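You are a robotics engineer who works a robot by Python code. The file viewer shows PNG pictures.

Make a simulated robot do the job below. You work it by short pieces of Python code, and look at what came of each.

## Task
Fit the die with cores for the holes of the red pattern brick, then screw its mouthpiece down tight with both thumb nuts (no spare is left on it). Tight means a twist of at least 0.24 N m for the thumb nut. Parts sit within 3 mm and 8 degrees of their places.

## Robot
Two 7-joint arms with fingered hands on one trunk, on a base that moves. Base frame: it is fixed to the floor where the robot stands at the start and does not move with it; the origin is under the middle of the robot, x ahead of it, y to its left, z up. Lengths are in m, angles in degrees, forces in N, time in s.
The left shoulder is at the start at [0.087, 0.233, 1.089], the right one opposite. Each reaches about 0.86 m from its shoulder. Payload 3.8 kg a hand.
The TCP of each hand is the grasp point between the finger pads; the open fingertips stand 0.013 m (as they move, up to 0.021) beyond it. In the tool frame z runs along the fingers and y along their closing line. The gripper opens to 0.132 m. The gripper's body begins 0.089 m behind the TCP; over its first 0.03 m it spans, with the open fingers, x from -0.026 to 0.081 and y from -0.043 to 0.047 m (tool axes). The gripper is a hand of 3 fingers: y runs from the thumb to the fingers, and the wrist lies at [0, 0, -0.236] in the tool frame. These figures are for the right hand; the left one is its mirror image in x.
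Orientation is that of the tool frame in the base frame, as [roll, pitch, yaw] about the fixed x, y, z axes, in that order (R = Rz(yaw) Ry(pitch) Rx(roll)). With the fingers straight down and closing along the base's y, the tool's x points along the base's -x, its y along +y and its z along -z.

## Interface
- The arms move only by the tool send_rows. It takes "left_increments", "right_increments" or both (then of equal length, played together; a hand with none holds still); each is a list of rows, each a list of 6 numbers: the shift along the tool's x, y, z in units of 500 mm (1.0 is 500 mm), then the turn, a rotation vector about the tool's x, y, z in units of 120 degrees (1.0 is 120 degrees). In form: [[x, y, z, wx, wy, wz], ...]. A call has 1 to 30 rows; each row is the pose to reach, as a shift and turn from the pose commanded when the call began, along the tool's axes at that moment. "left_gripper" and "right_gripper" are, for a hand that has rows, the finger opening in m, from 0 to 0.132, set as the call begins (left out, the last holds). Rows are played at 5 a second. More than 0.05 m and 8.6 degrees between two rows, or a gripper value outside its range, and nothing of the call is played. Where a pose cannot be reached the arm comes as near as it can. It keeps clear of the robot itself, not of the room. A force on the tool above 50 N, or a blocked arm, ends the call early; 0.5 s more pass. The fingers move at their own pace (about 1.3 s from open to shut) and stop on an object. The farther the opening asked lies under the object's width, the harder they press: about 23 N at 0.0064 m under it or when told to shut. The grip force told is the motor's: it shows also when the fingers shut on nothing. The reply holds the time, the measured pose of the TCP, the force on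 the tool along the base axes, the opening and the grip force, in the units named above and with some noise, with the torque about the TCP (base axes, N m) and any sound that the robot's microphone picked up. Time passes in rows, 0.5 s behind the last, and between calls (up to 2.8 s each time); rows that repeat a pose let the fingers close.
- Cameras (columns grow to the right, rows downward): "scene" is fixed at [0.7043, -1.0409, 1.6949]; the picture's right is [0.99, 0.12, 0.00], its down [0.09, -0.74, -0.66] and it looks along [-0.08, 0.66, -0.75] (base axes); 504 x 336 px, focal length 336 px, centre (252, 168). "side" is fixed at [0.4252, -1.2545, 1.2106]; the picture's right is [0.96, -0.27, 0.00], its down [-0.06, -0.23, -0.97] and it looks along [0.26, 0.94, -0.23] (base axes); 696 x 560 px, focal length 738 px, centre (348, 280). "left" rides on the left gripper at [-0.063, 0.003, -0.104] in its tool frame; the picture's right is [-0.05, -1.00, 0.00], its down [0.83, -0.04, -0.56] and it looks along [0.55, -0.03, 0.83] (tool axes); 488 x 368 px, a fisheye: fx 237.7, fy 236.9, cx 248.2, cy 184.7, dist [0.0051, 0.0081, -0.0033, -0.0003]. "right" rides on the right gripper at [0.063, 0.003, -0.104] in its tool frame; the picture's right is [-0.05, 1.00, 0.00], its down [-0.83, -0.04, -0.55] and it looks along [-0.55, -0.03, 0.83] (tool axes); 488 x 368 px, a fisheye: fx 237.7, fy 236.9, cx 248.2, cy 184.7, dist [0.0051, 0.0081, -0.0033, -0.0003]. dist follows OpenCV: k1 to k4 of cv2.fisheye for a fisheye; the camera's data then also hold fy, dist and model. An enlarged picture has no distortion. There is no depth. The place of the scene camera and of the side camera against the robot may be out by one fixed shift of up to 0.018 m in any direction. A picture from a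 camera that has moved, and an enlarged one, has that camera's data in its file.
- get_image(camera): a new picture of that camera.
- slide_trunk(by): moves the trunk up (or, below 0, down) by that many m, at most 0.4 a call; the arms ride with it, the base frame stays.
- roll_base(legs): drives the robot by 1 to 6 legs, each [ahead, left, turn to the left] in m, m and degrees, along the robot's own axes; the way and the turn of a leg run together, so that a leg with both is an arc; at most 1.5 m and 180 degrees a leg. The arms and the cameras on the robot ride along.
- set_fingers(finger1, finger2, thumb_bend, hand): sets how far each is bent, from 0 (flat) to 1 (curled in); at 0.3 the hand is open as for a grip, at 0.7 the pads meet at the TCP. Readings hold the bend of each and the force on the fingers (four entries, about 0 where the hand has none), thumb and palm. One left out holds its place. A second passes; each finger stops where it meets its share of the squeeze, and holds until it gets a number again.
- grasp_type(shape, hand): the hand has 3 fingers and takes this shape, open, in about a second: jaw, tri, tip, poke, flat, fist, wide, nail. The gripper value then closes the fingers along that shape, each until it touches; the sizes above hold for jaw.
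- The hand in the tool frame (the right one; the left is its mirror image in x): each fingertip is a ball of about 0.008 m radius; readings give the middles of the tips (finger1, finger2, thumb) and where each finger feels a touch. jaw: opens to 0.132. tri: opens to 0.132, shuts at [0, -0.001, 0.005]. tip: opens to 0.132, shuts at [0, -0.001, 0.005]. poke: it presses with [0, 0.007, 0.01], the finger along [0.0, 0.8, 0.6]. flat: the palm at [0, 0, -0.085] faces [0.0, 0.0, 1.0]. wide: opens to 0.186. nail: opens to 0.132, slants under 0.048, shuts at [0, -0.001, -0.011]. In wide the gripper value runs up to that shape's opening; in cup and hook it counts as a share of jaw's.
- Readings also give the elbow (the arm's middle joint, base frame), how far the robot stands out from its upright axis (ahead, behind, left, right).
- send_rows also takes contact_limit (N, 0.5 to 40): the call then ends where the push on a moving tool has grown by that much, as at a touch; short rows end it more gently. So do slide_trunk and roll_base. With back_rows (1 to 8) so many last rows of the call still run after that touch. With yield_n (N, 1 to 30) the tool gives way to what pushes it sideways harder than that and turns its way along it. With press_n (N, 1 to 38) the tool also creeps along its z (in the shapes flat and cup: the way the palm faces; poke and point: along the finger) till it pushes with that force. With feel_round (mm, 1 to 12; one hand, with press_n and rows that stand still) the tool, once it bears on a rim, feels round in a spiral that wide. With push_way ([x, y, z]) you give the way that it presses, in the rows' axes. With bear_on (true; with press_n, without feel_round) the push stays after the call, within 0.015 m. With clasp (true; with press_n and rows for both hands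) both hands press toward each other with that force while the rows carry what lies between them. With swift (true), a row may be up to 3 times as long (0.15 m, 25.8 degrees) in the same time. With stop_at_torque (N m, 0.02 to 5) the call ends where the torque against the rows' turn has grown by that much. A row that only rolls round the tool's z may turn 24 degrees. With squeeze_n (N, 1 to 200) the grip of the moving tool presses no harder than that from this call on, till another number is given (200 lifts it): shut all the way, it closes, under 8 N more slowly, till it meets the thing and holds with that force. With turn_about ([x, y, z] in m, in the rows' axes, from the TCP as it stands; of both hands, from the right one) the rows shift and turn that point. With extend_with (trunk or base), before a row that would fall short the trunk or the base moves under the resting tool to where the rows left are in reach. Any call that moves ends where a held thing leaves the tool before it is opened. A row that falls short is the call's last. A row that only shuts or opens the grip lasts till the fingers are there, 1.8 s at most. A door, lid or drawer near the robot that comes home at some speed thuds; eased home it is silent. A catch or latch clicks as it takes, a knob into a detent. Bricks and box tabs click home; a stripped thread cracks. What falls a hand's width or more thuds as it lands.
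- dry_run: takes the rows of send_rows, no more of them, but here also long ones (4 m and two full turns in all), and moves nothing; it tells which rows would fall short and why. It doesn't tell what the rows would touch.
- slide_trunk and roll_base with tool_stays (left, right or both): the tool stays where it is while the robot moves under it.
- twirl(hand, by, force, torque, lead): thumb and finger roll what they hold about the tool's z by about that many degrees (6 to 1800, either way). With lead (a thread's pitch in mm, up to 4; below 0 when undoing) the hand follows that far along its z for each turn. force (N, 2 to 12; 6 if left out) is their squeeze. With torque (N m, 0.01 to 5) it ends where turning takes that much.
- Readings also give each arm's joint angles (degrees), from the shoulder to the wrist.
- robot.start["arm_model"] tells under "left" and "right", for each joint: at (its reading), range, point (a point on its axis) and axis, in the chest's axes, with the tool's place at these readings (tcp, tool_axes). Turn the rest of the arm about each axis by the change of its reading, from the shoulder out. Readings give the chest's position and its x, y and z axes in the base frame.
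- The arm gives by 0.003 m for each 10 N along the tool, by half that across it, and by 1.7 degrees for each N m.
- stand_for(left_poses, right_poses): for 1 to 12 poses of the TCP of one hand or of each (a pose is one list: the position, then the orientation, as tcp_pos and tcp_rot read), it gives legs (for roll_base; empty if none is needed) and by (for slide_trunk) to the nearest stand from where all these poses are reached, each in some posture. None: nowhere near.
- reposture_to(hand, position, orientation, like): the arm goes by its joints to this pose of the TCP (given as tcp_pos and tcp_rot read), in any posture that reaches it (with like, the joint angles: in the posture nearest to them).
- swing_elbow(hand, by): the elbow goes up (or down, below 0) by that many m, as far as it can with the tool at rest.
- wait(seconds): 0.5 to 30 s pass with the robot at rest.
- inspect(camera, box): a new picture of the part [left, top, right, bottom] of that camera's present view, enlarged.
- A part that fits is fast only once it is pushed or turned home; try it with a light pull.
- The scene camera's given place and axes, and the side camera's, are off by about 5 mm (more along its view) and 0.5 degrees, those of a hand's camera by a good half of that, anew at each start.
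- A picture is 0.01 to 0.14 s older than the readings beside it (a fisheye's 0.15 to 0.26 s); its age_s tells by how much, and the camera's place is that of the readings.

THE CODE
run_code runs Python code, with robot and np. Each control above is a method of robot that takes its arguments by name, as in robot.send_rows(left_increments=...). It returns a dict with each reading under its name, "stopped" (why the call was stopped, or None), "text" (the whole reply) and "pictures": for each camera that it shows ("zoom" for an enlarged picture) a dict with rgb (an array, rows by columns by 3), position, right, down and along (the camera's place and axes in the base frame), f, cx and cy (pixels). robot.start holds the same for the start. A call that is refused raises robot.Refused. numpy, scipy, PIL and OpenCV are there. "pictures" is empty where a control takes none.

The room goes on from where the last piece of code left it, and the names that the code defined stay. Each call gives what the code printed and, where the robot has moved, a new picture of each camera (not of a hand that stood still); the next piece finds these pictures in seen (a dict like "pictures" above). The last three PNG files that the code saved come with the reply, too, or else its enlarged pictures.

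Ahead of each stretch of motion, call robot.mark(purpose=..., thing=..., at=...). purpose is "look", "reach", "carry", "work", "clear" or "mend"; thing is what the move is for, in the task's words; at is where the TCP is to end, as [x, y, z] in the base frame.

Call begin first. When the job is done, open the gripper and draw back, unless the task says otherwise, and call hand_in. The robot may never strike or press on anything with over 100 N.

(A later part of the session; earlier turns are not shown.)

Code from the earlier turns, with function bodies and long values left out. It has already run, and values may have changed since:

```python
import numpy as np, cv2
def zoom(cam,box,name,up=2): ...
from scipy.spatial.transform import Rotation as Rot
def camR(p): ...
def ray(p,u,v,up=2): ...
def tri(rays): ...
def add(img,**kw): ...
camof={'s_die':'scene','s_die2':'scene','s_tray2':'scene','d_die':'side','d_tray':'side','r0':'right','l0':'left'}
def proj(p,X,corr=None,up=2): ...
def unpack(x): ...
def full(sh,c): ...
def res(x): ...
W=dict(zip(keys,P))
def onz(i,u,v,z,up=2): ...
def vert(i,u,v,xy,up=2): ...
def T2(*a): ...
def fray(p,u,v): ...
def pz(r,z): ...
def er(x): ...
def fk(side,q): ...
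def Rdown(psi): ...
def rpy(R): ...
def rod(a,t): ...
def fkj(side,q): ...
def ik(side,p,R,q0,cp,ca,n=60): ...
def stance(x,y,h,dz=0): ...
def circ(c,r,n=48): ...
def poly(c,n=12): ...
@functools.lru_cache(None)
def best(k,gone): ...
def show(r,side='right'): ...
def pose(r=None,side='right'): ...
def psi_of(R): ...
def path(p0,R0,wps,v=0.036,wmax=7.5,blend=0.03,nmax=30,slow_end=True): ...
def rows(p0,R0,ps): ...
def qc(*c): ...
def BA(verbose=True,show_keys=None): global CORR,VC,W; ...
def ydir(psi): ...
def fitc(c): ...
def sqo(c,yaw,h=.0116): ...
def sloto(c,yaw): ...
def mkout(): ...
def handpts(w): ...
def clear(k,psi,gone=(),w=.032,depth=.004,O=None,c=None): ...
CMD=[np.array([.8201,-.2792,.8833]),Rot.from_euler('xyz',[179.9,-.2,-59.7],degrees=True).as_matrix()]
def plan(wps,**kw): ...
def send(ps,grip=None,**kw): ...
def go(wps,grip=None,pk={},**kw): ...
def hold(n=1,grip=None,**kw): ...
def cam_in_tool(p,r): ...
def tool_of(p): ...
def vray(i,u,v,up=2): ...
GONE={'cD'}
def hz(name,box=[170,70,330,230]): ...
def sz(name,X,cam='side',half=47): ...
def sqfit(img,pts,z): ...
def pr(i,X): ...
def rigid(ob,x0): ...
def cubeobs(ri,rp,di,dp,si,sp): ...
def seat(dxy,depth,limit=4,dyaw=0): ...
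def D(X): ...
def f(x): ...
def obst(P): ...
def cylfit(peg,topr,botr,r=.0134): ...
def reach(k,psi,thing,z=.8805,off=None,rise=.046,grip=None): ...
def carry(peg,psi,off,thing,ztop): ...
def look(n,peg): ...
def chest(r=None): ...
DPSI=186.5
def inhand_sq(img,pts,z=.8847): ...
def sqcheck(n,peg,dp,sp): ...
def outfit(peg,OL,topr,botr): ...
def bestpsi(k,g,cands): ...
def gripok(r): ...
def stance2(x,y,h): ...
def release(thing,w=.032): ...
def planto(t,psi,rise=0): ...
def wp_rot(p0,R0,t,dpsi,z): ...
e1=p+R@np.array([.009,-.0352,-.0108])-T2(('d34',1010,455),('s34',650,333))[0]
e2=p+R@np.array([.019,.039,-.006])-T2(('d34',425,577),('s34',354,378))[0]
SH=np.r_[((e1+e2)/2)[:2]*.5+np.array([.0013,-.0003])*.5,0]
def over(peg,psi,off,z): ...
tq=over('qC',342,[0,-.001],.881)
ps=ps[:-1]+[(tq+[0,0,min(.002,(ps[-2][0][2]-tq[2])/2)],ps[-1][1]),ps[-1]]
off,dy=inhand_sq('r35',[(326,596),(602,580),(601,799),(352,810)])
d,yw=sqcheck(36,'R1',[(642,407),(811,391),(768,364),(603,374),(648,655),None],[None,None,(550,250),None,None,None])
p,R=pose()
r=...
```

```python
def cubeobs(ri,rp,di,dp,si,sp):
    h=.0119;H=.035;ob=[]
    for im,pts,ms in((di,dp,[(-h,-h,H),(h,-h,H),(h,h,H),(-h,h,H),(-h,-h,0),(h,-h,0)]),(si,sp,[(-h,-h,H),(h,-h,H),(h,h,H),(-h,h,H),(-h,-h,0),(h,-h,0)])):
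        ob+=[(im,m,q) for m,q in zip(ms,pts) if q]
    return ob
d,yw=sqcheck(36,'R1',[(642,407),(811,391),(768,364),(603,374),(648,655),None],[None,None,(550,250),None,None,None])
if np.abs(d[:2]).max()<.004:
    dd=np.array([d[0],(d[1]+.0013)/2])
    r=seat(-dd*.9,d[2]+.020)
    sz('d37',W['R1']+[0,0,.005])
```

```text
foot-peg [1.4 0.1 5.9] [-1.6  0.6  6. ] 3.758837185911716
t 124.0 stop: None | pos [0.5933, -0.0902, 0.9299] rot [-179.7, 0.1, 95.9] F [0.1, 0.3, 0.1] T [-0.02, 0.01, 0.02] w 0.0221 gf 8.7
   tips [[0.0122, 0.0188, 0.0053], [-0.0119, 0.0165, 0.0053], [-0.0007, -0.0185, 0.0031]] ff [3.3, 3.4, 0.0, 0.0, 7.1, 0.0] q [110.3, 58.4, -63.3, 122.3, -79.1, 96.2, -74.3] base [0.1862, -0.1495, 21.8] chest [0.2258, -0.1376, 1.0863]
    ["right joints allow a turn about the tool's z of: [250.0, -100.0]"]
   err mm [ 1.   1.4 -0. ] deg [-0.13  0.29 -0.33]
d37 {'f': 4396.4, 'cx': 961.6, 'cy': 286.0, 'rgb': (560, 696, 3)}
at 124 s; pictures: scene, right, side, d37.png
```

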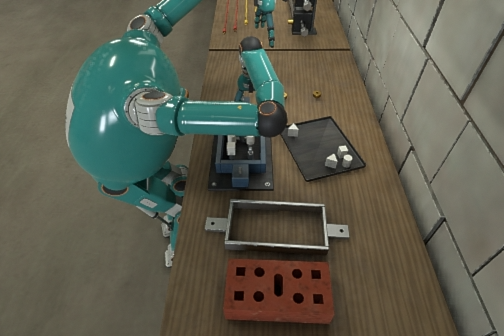

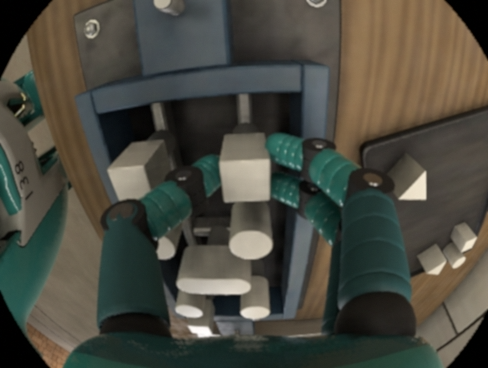

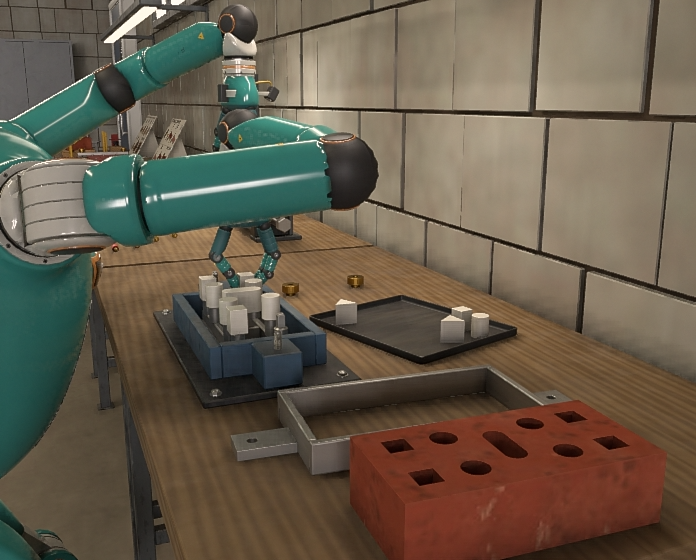

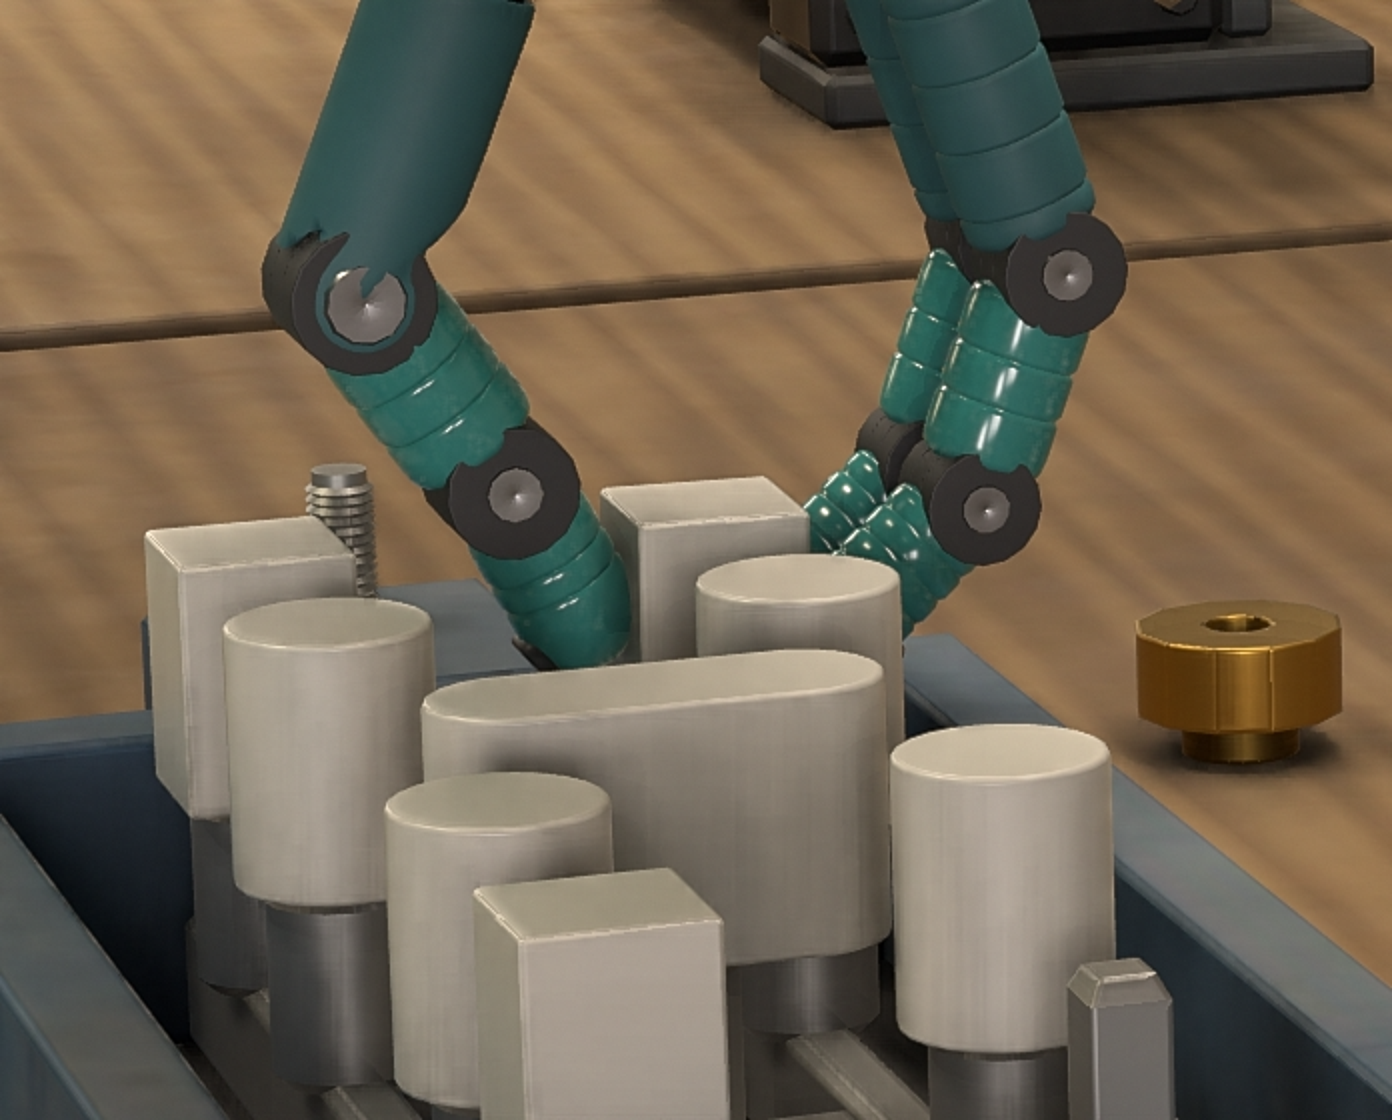

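```python
r=release('square core',.032)
if max(r['right_finger forces'])<.25:
    r=reach('qD',377.2,'square core',z=.882,off=[0,-.001])
    if r and not r['stopped'] and np.abs(pose()[0]-CMD[0]).max()<.0025:
        r=hold(2,grip=.0195)
    hz('r38')
```

```text
t 125.2 stop: None | pos [0.5933, -0.0902, 0.9299] rot [-179.6, 0.0, 96.0] F [0.3, 0.4, -0.2] T [0.03, 0.01, 0.03] w 0.0309 gf 0.0
   tips [[0.0121, 0.0227, 0.0049], [-0.0125, 0.0222, 0.0049], [0.0002, -0.0239, 0.0038]] ff [0.1, 0.1, 0.0, 0.1, 0.0, 0.0] q [110.3, 58.4, -63.3, 122.3, -79.1, 96.2, -74.3] base [0.1862, -0.1495, 21.8] chest [0.2258, -0.1375, 1.0862]
    ["right joints allow a turn about the tool's z of: [250.0, -100.0]"]
   err mm [ 1.   1.4 -0. ] deg [-0.04  0.4  -0.23]
t 129.2 stop: None | pos [0.9242, -0.213, 0.8812] rot [179.9, -0.1, 107.1] F [1.0, -0.5, 0.7] T [0.0, 0.01, 0.02] w 0.0315 gf 0.1
   tips [[0.0123, 0.0242, 0.0038], [-0.0123, 0.024, 0.0042], [-0.0001, -0.0253, 0.0032]] ff [0.0, 0.1, 0.0, 0.0, 0.0, 0.1] q [104.8, 58.1, -66.3, 52.8, -91.6, 94.1, -157.1] base [0.1862, -0.1495, 21.8] chest [0.2261, -0.1374, 1.0819]
    ["right joints allow a turn about the tool's z of: [330.0, -10.0]"]
   err mm [ 0.2  0.9 -0.8] deg [ 0.13 -0.07 -0.1 ]
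t 130.5 stop: None | pos [0.9242, -0.2131, 0.8811] rot [179.9, -0.1, 107.1] F [-0.9, 0.4, 0.3] T [0.02, 0.02, -0.02] w 0.0213 gf 8.7
   tips [[0.0117, 0.0182, 0.0057], [-0.0126, 0.0179, 0.0049], [-0.0009, -0.019, 0.0042]] ff [4.6, 4.1, 0.0, 0.0, 8.7, 0.0] q [104.8, 58.2, -66.3, 52.8, -91.5, 94.1, -157.1] base [0.1862, -0.1495, 21.8] chest [0.2262, -0.1375, 1.0818]
    ["right joints allow a turn about the tool's z of: [330.0, -10.0]"]
   err mm [ 0.2  0.8 -0.9] deg [ 0.13 -0.07 -0.1 ]
r38 {'f': 640.9, 'cx': 237.9, 'cy': 355.0, 'rgb': (488, 488, 3)}
at 130 s; pictures: scene, right, side, r38.png
```

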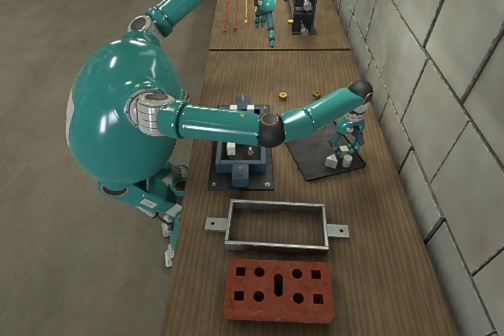

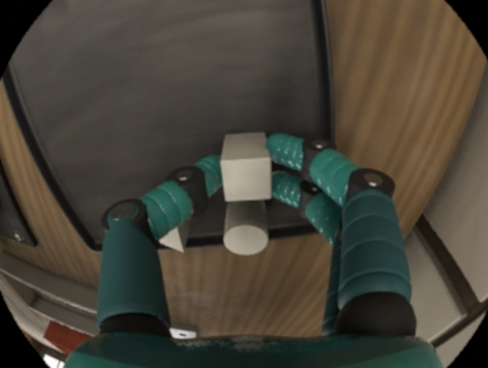

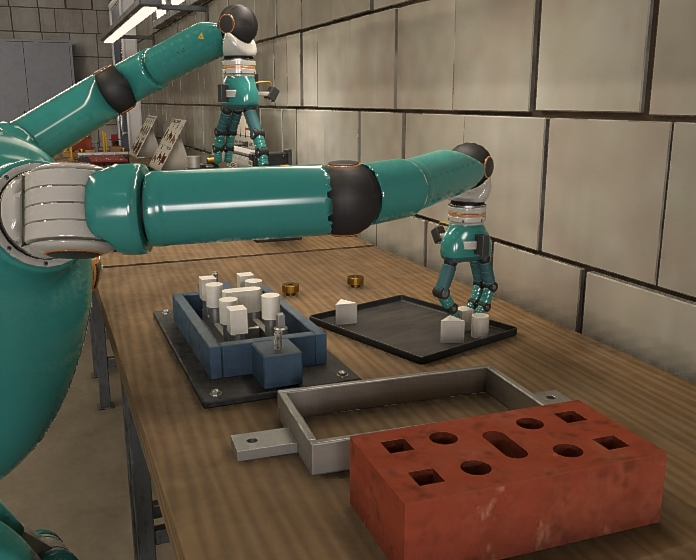

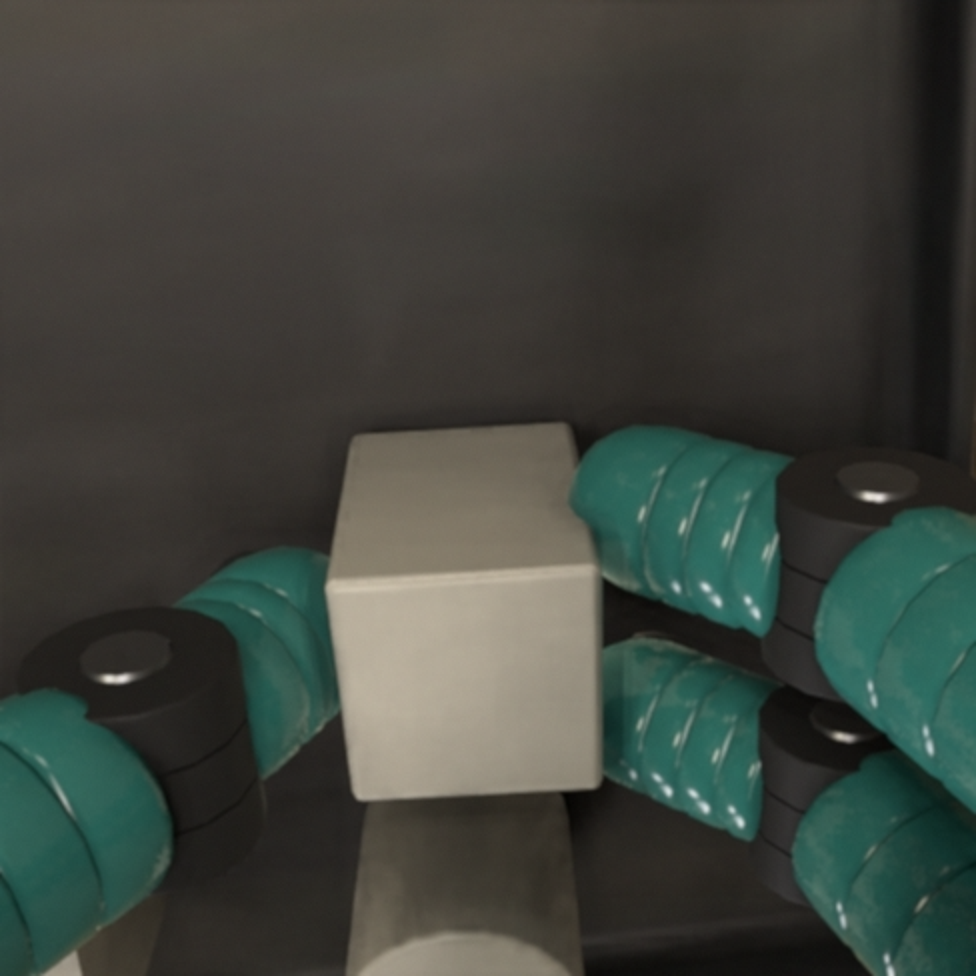

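```python
GONE.add('qD')
off,dy=inhand_sq('r38',[(326,585),(600,567),(602,788),(355,802)])
r=carry('R4',DPSI+180+dy,off,'square core',off[2])
if r:look(39,'R4')
```

```text
off [ 0.0003 -0.0006 -0.0036] dyaw -0.8553102009421991 [0.0239 0.024  0.0241 0.0239]
t 134.4 stop: None | pos [0.6146, -0.2812, 0.9589] rot [-179.7, 0.2, 95.6] F [-0.6, -0.3, -1.8] T [0.01, 0.01, 0.02] w 0.0212 gf 6.3
   tips [[0.0117, 0.0182, 0.0057], [-0.0123, 0.0192, 0.0053], [-0.0009, -0.019, 0.0042]] ff [2.1, 2.0, 0.1, 0.1, 4.3, 0.1] q [100.3, 100.2, -54.8, 136.4, -68.0, 92.1, -100.4] base [0.1862, -0.1495, 21.8] chest [0.2244, -0.1378, 1.0873]
    ["right joints allow a turn about the tool's z of: [270.0, -70.0]"]
   err mm [-0.5  0.6 -0.2] deg [-0.23  0.28 -0.05]
r39 {'f': 491.9, 'cx': 238.8, 'cy': 310.5, 'rgb': (488, 488, 3)}
d39 {'f': 4396.4, 'cx': 753.1, 'cy': 148.9, 'rgb': (560, 696, 3)}
s39 {'f': 2014.3, 'cx': 264.0, 'cy': 312.0, 'rgb': (336, 504, 3)}
at 134 s; pictures: scene, right, side, r39.png, d39.png, s39.png
```

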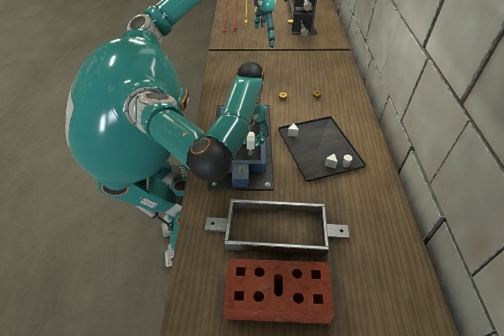

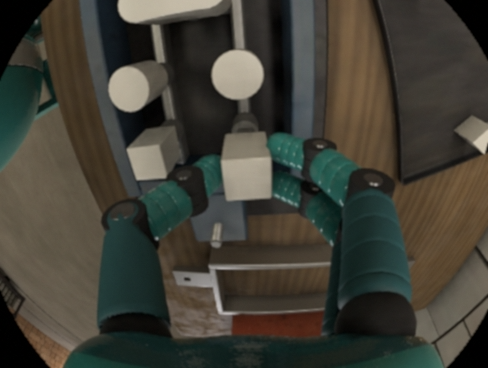

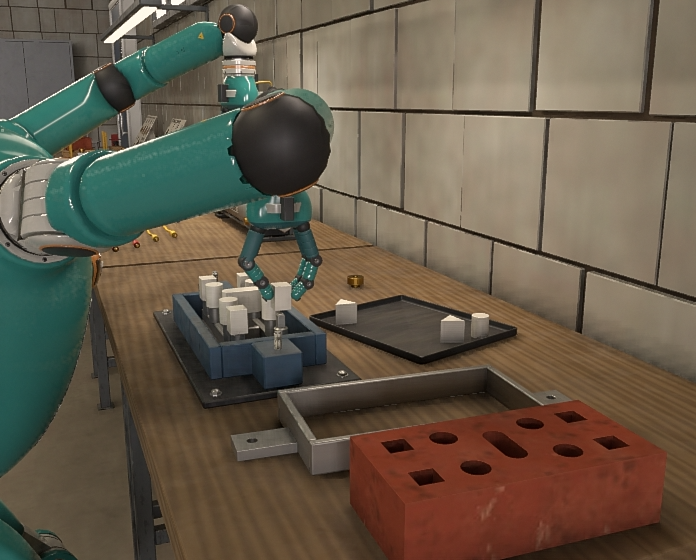

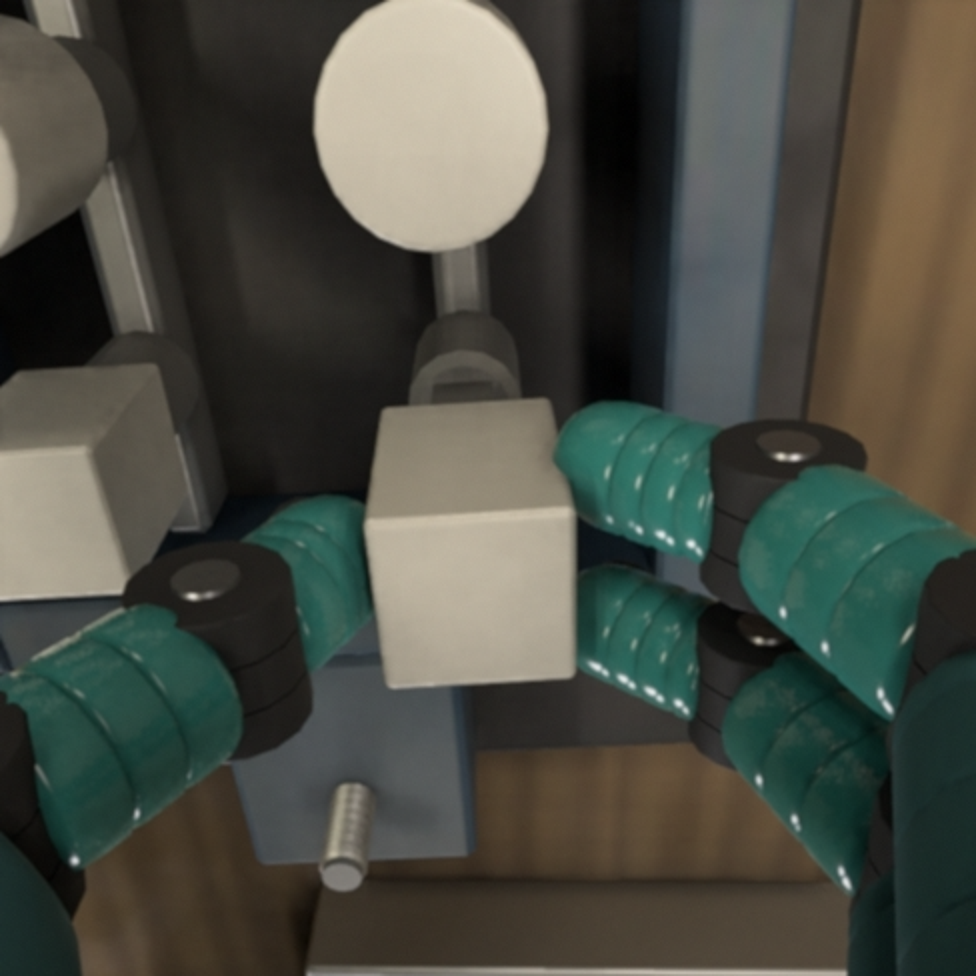

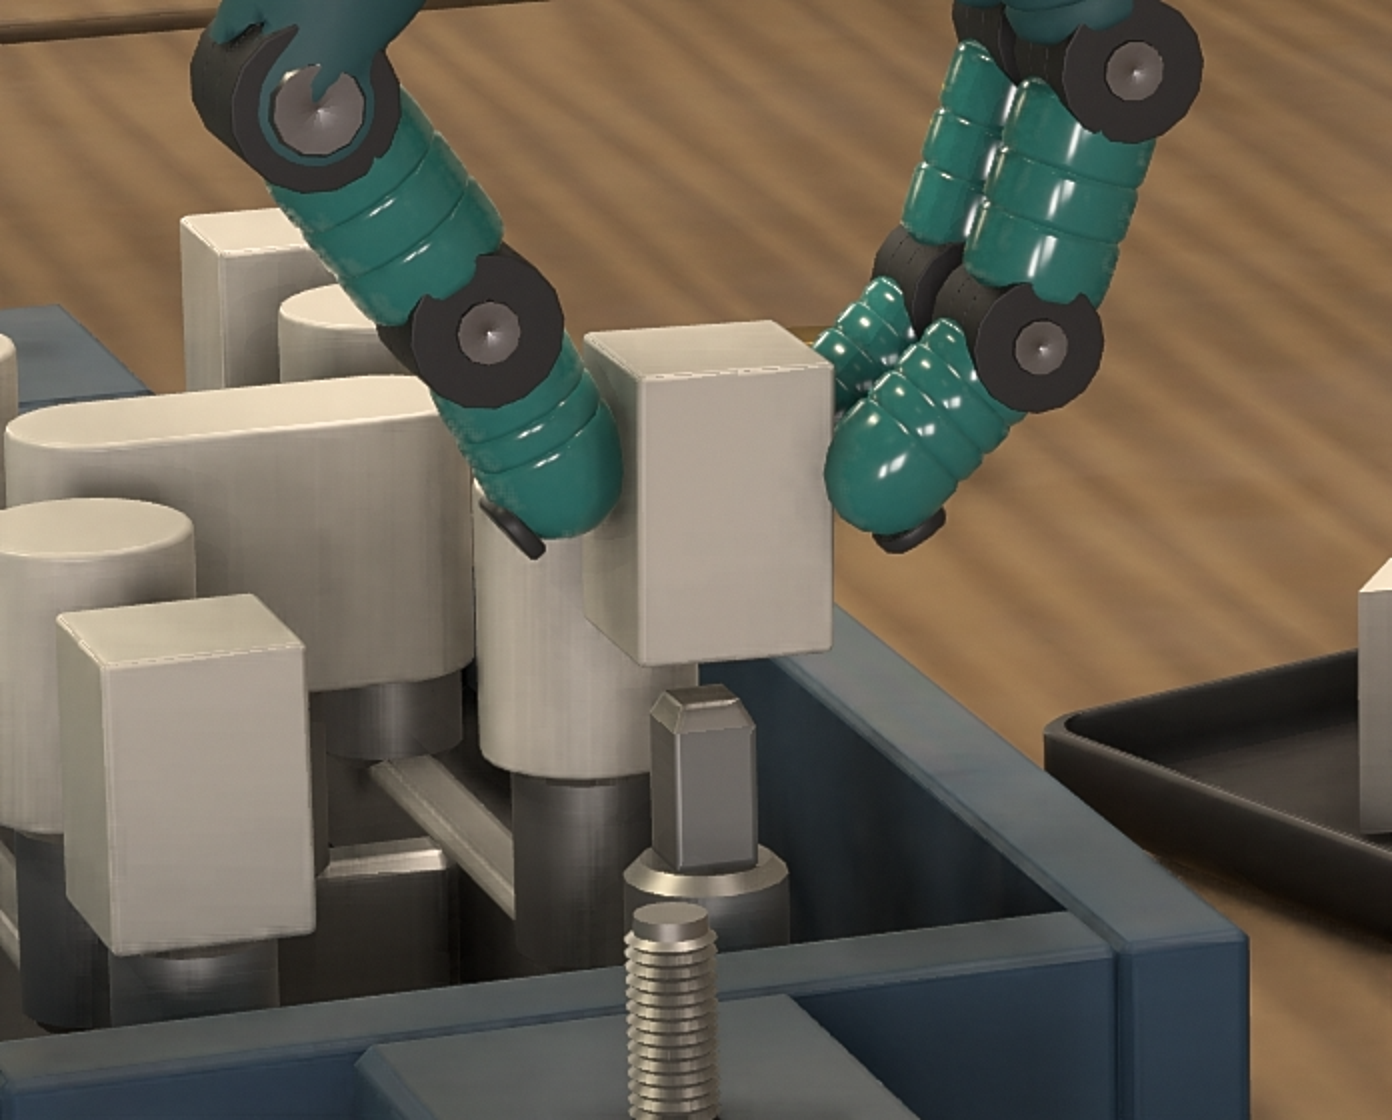

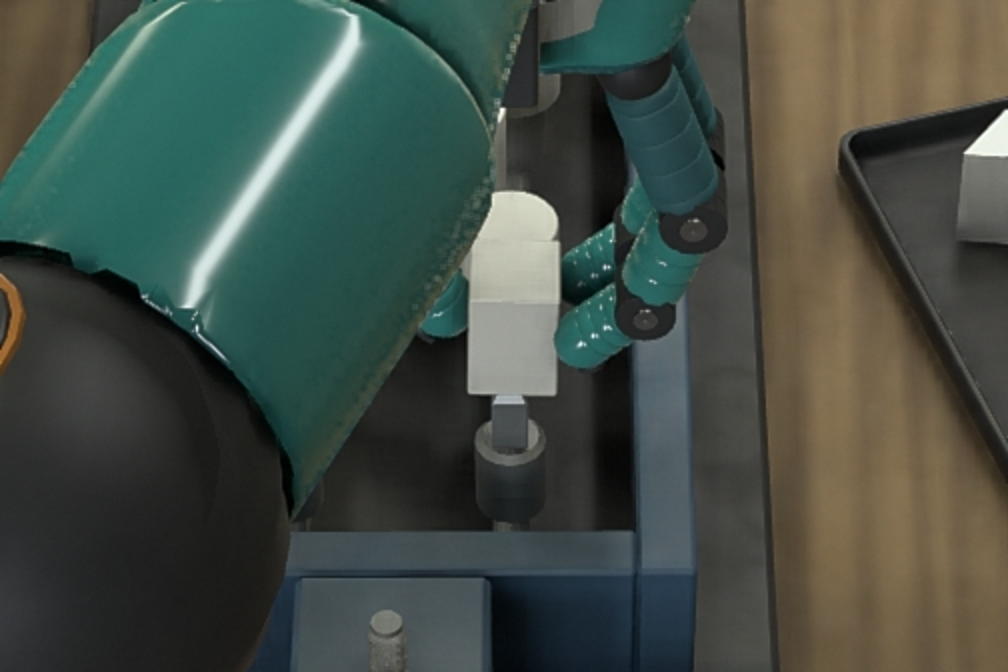

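```python
d,yw=sqcheck(39,'R4',[(640,377),(833,363),(771,320),(584,333),(641,668),(832,649)],[(470,301),(560,303),(559,241),None,(467,394),(556,396)])
if np.abs(d[:2]).max()<.004:
    r=seat(-d[:2]*.9,d[2]+.020)
    sz('d40',W['R4']+[0,0,.005])
zoom('scene',[200,190,284,256],'sm1');zoom('scene',[272,190,356,256],'sm2');camof.update(sm1='scene',sm2='scene')
```

```text
foot-peg [0.7 0.6 6.5] [-0.5  1.6  7. ] 5.313092399919924
t 136.5 stop: None | pos [0.6137, -0.2807, 0.9313] rot [-179.7, 0.2, 95.6] F [-1.1, 0.4, 1.8] T [-0.02, 0.04, 0.01] w 0.0212 gf 6.7
   tips [[0.0117, 0.0182, 0.0057], [-0.0124, 0.0177, 0.0049], [-0.0009, -0.019, 0.0042]] ff [2.1, 1.9, 0.0, 0.0, 5.3, 0.0] q [96.6, 100.0, -56.5, 138.1, -72.3, 88.4, -100.1] base [0.1862, -0.1495, 21.8] chest [0.2241, -0.1378, 1.0873]
    ["right joints allow a turn about the tool's z of: [270.0, -70.0]"]
   err mm [-0.7  1.6  0.7] deg [-0.23  0.28 -0.05]
d40 {'f': 4396.4, 'cx': 753.1, 'cy': 107.2, 'rgb': (560, 696, 3)}
sm1 {'f': 1709.1, 'cx': 302.9, 'cy': -112.0, 'rgb': (336, 504, 3)}
sm2 {'f': 1709.1, 'cx': -63.6, 'cy': -112.0, 'rgb': (336, 504, 3)}
at 136 s; pictures: scene, right, side, d40.png, sm1.png, sm2.png
```

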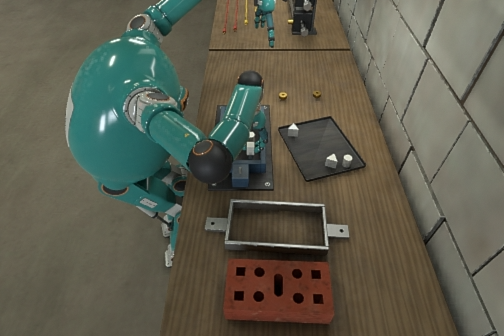

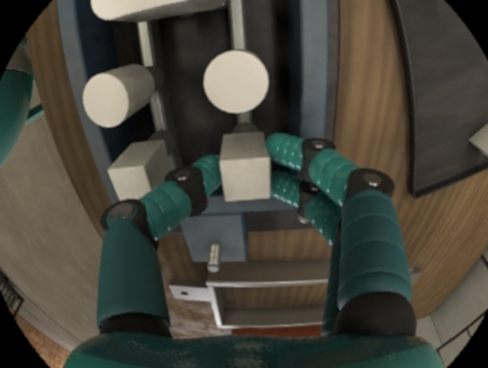

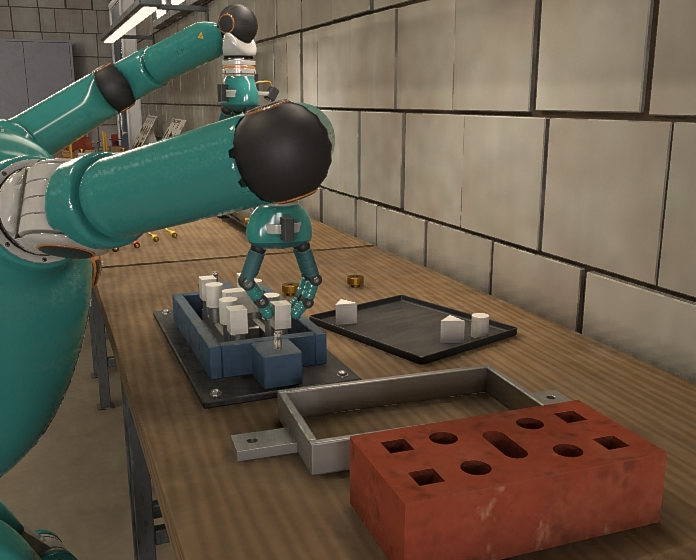

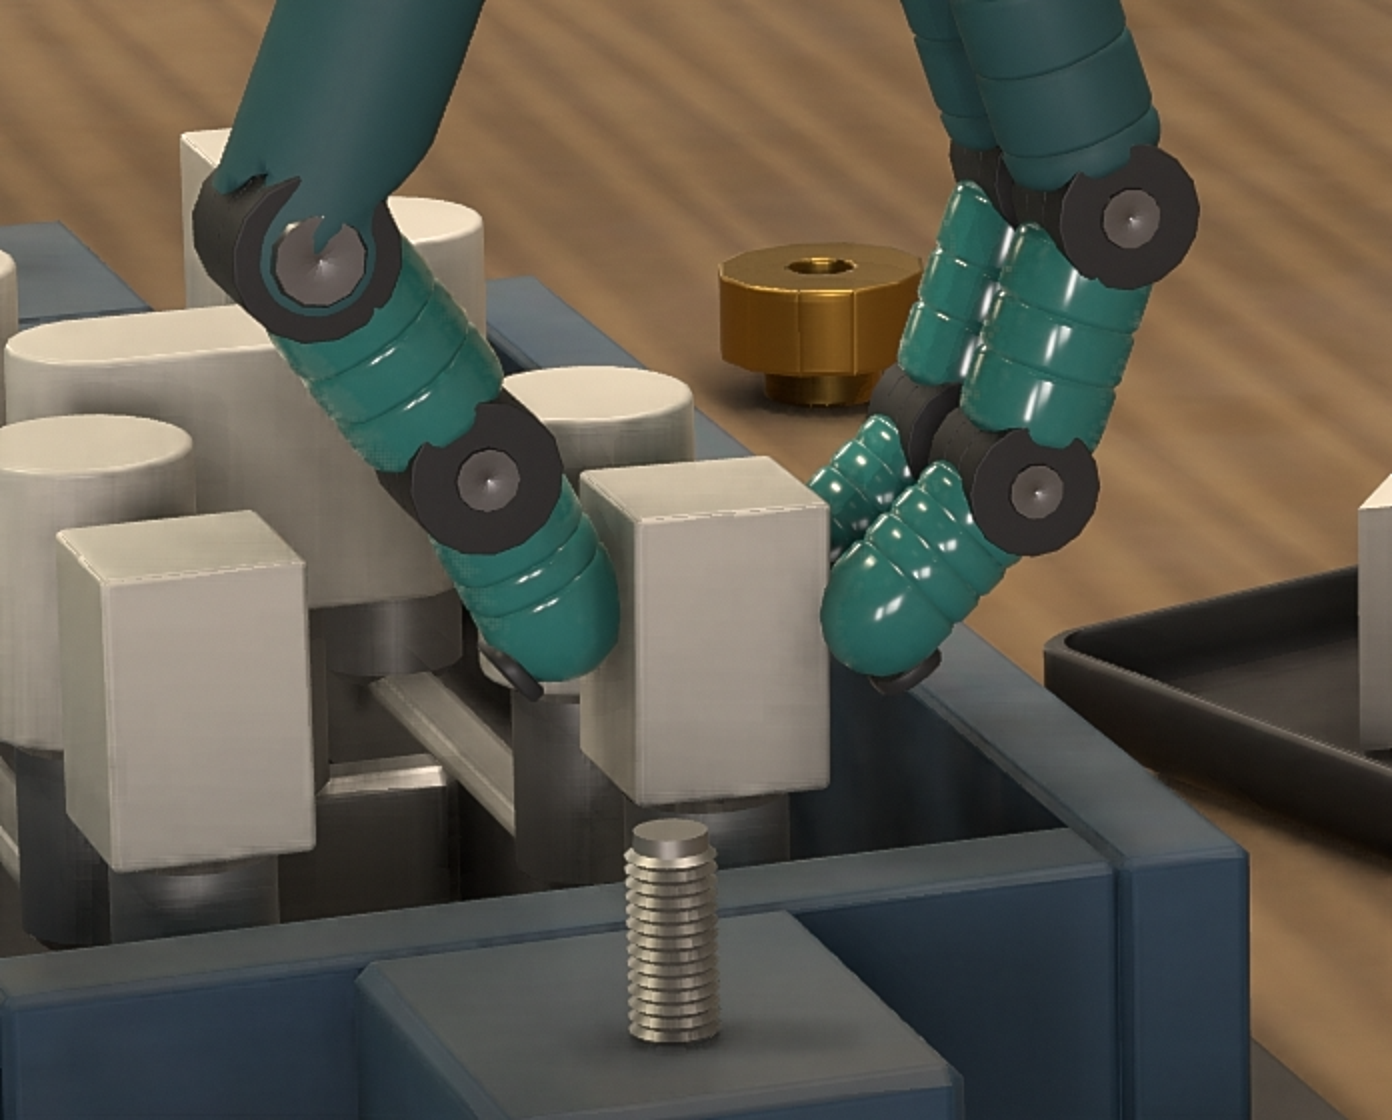

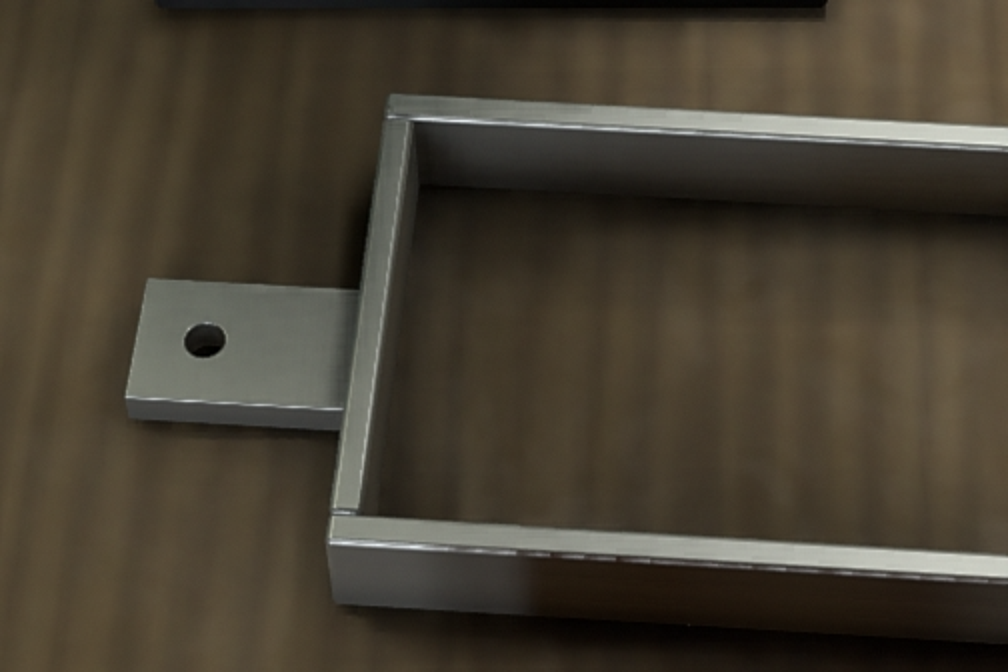

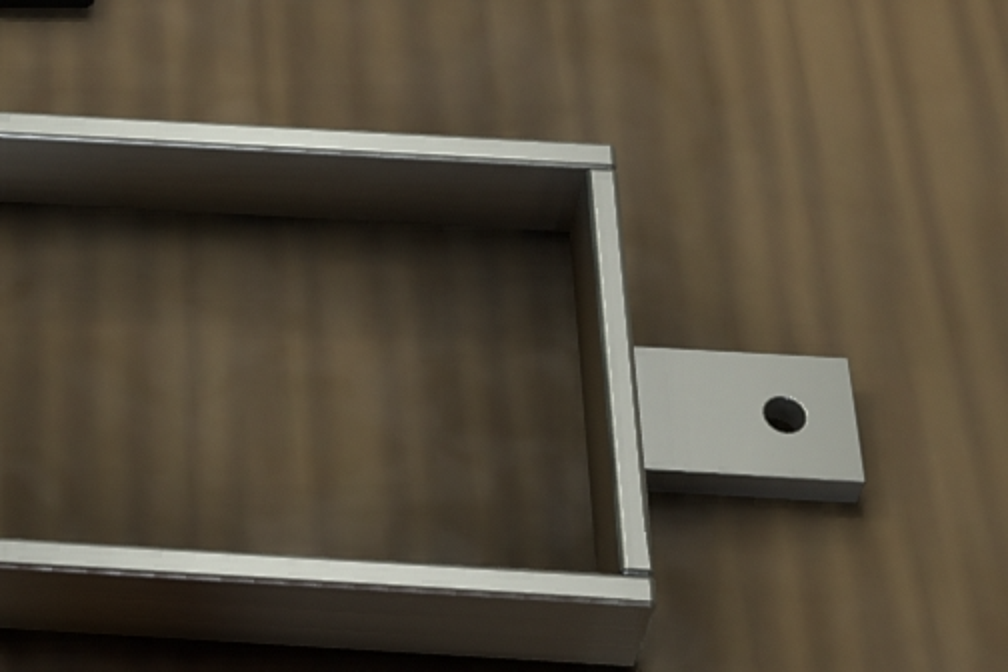

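```python
r=release('square core',.032)
h1,e1=T2(('sm1',205,340),('d_mouth',117,681));h2,e2=T2(('sm2',785,414),('d_mouth',1213,524));print(h1,e1,h2,e2,np.linalg.norm(h2-h1))
c1=T2(('sm1',390,94),('d_mouth',211,498));c2=T2(('sm2',611,146),('d_mouth',985,404));c3=T2(('sm1',327,541),('d_mouth',335,692));print(c1,c2,c3)
zt=np.mean([c1[0][2],c2[0][2],c3[0][2]]);MC=(h1+h2)/2;my=np.degrees(np.arctan2(*(h2-h1)[1::-1]));RM=Rot.from_euler('z',my,degrees=True).as_matrix();print(MC,my,zt)
Mf=lambda X:(X-MC)@RM
for i,q in [('sm1',(390,94)),('sm1',(327,541)),('sm2',(611,146)),('sm2',(653,602)),('sm1',(413,122)),('sm1',(359,515)),('sm2',(589,170)),('sm2',(623,572))]:print(Mf(onz(i,*q,zt)))
print('hole d',np.linalg.norm(onz('sm1',184,340,h1[2])-onz('sm1',226,340,h1[2])),np.linalg.norm(onz('sm2',763,414,h1[2])-onz('sm2',807,414,h1[2])))
print('lug',[Mf(onz('sm1',*q,h1[2])) for q in [(148,278),(125,398)]],'bottom',vert('d_mouth',337,808,c3[0]))
b1=T2(('s_brick2',53,73),('d_brick',41,615))[0];b2=T2(('s_brick2',895,105),('d_brick',975,464))[0];print('brick',Mf(b1),Mf(b2),b1)
```

```text
t 137.6 stop: None | pos [0.6148, -0.2813, 0.9298] rot [-179.7, 0.2, 95.6] F [0.8, 0.1, 0.8] T [-0.02, -0.02, -0.01] w 0.0306 gf 0.0
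   tips [[0.0115, 0.0239, 0.0054], [-0.0125, 0.022, 0.0046], [-0.0003, -0.0241, 0.0044]] ff [0.1, 0.0, 0.0, 0.0, 0.1, 0.1] q [96.5, 99.9, -56.6, 138.0, -72.5, 88.3, -100.1] base [0.1862, -0.1495, 21.8] chest [0.2244, -0.1378, 1.0873]
    ["right joints allow a turn about the tool's z of: [270.0, -70.0]"]
   err mm [ 0.4  1.  -0.8] deg [-0.23  0.28 -0.05]
[ 0.5327 -0.5366  0.8571] [0.1 0.1] [ 0.9027 -0.5199  0.8579] [0. 0.] 0.3703104276142619
(array([ 0.5752, -0.4615,  0.88  ]), array([0.3, 0.3])) (array([ 0.8529, -0.4495,  0.8804]), array([0.1, 0.1])) (array([ 0.5817, -0.6086,  0.8809]), array([0.3, 0.3]))
[ 0.7177 -0.5283  0.8575] 2.583456515612288 0.880431526978818
[-0.139   0.0727  0.0229]
[-0.1393 -0.074   0.0229]
[0.1387 0.0725 0.0229]
[ 0.139  -0.0731  0.0229]
[-0.1311  0.0631  0.0229]
[-0.1317 -0.0657  0.0229]
[0.1317 0.0636 0.0229]
[ 0.1319 -0.0649  0.0229]
hole d 0.011987618925785273 0.012291675057239427
lug [array([-0.2046,  0.0196, -0.0004]), array([-0.2048, -0.0204, -0.0004])] bottom [ 0.5817 -0.6086  0.8466]
brick [-0.1201 -0.1343  0.0551] [ 0.129  -0.1275  0.0554] [ 0.6038 -0.6678  0.9126]
at 138 s; pictures: scene, right, side
```

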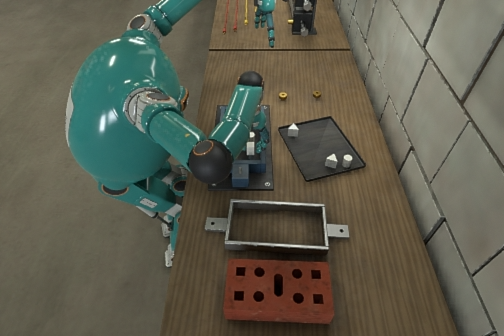

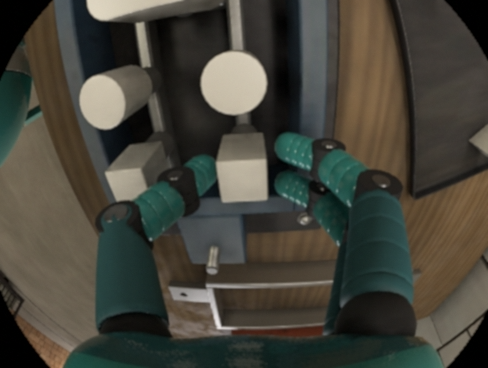

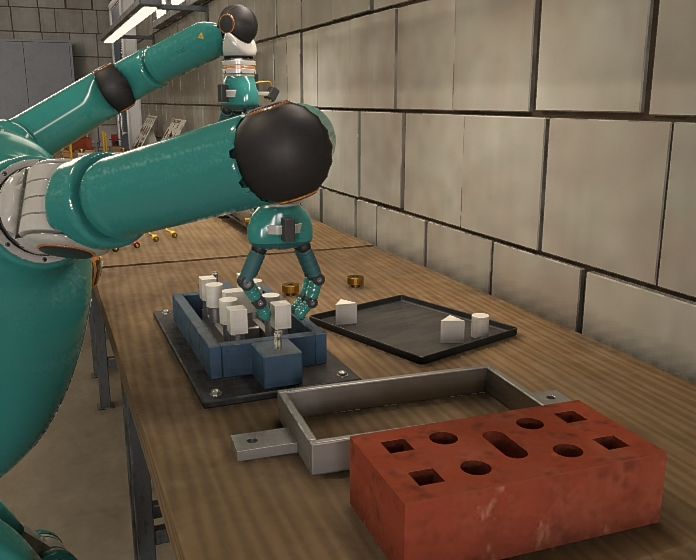

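```python
robot.mark(purpose='clear',thing='square core',at=(CMD[0]+[0,0,.05]).tolist())
r=go([(CMD[0]+[0,0,.052],CMD[1])],pk=dict(v=.025,blend=.012))
MPSI=270+my;tm=np.r_[MC[:2]+SH[:2],.872]
robot.mark(purpose='reach',thing='mouthpiece',at=tm.tolist())
r=show(robot.grasp_type(shape='wide',hand='right'))
rw,ps=plan([(tm+[-.01,.02,.095],MPSI+3),(tm+[0,0,.035],MPSI)],v=.03,blend=.02,wmax=8.2);ps+=[ps[-1]]
dr=robot.dry_run(right_increments=rows(*CMD,ps))['text'];print(dr)
if dr.startswith('every'):
    r=send(ps,grip=.166)
    zoom('side',[290,290,490,450],'d41');zoom('scene',[222,180,334,262],'s41');camof.update(d41='side',s41='scene')
```

```text
t 138.8 stop: None | pos [0.6134, -0.2811, 0.9826] rot [-179.9, 0.1, 95.7] F [-0.4, -0.1, -0.2] T [0.02, 0.0, -0.01] w 0.0311 gf 0.1
   tips [[0.0115, 0.0239, 0.0054], [-0.0117, 0.0239, 0.0042], [0.0002, -0.0248, 0.004]] ff [0.1, 0.0, 0.1, 0.1, 0.0, 0.1] q [101.8, 100.0, -51.5, 134.8, -64.7, 95.5, -100.3] base [0.1862, -0.1495, 21.8] chest [0.2243, -0.1379, 1.0873]
    ["right joints allow a turn about the tool's z of: [270.0, -70.0]"]
   err mm [-1.   1.2 -0. ] deg [-0.11  0.09  0.06]
t 139.7 stop: None | pos [0.6135, -0.2808, 0.9827] rot [-179.8, 0.1, 95.7] F [-0.5, -0.5, -0.5] T [0.02, -0.01, -0.01] w 0.1512 gf 0.1
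   tips [[0.0112, 0.0987, -0.0103], [-0.0114, 0.0994, -0.0113], [0.0005, -0.0963, -0.0094]] ff [0.0, 0.0, 0.1, 0.0, 0.1, 0.1] q [101.8, 100.0, -51.6, 134.8, -64.7, 95.6, -100.3] base [0.1862, -0.1495, 21.8] chest [0.2244, -0.1378, 1.0873]
every row is in reach
right fingertips at the last pose, as now bent (base frame): [[0.735, -0.628, 0.919], [0.711, -0.629, 0.919], [0.714, -0.428, 0.92]]
t 143.3 stop: None | pos [0.7197, -0.5291, 0.9071] rot [-179.9, 0.1, 2.7] F [0.7, 0.0, -0.6] T [0.03, -0.01, -0.01] w 0.1649 gf 0.1
   tips [[0.0126, 0.0905, -0.0059], [-0.0111, 0.0908, -0.0065], [0.0, -0.0926, -0.0068]] ff [0.1, 0.1, 0.0, 0.1, 0.0, 0.0] q [88.8, 125.7, -77.1, 107.8, -69.7, 75.3, -67.7] base [0.1862, -0.1495, 21.8] chest [0.225, -0.1393, 1.0862]
    ["right joints allow a turn about the tool's z of: [240.0, -100.0]"]
   err mm [ 1.  -0.   0.1] deg [0.1  0.1  0.12]
d41 {'f': 2568.1, 'cx': 201.8, 'cy': -33.2, 'rgb': (560, 696, 3)}
s41 {'f': 1375.6, 'cx': 145.5, 'cy': -49.2, 'rgb': (336, 504, 3)}
at 143 s; pictures: scene, right, side, d41.png, s41.png
```

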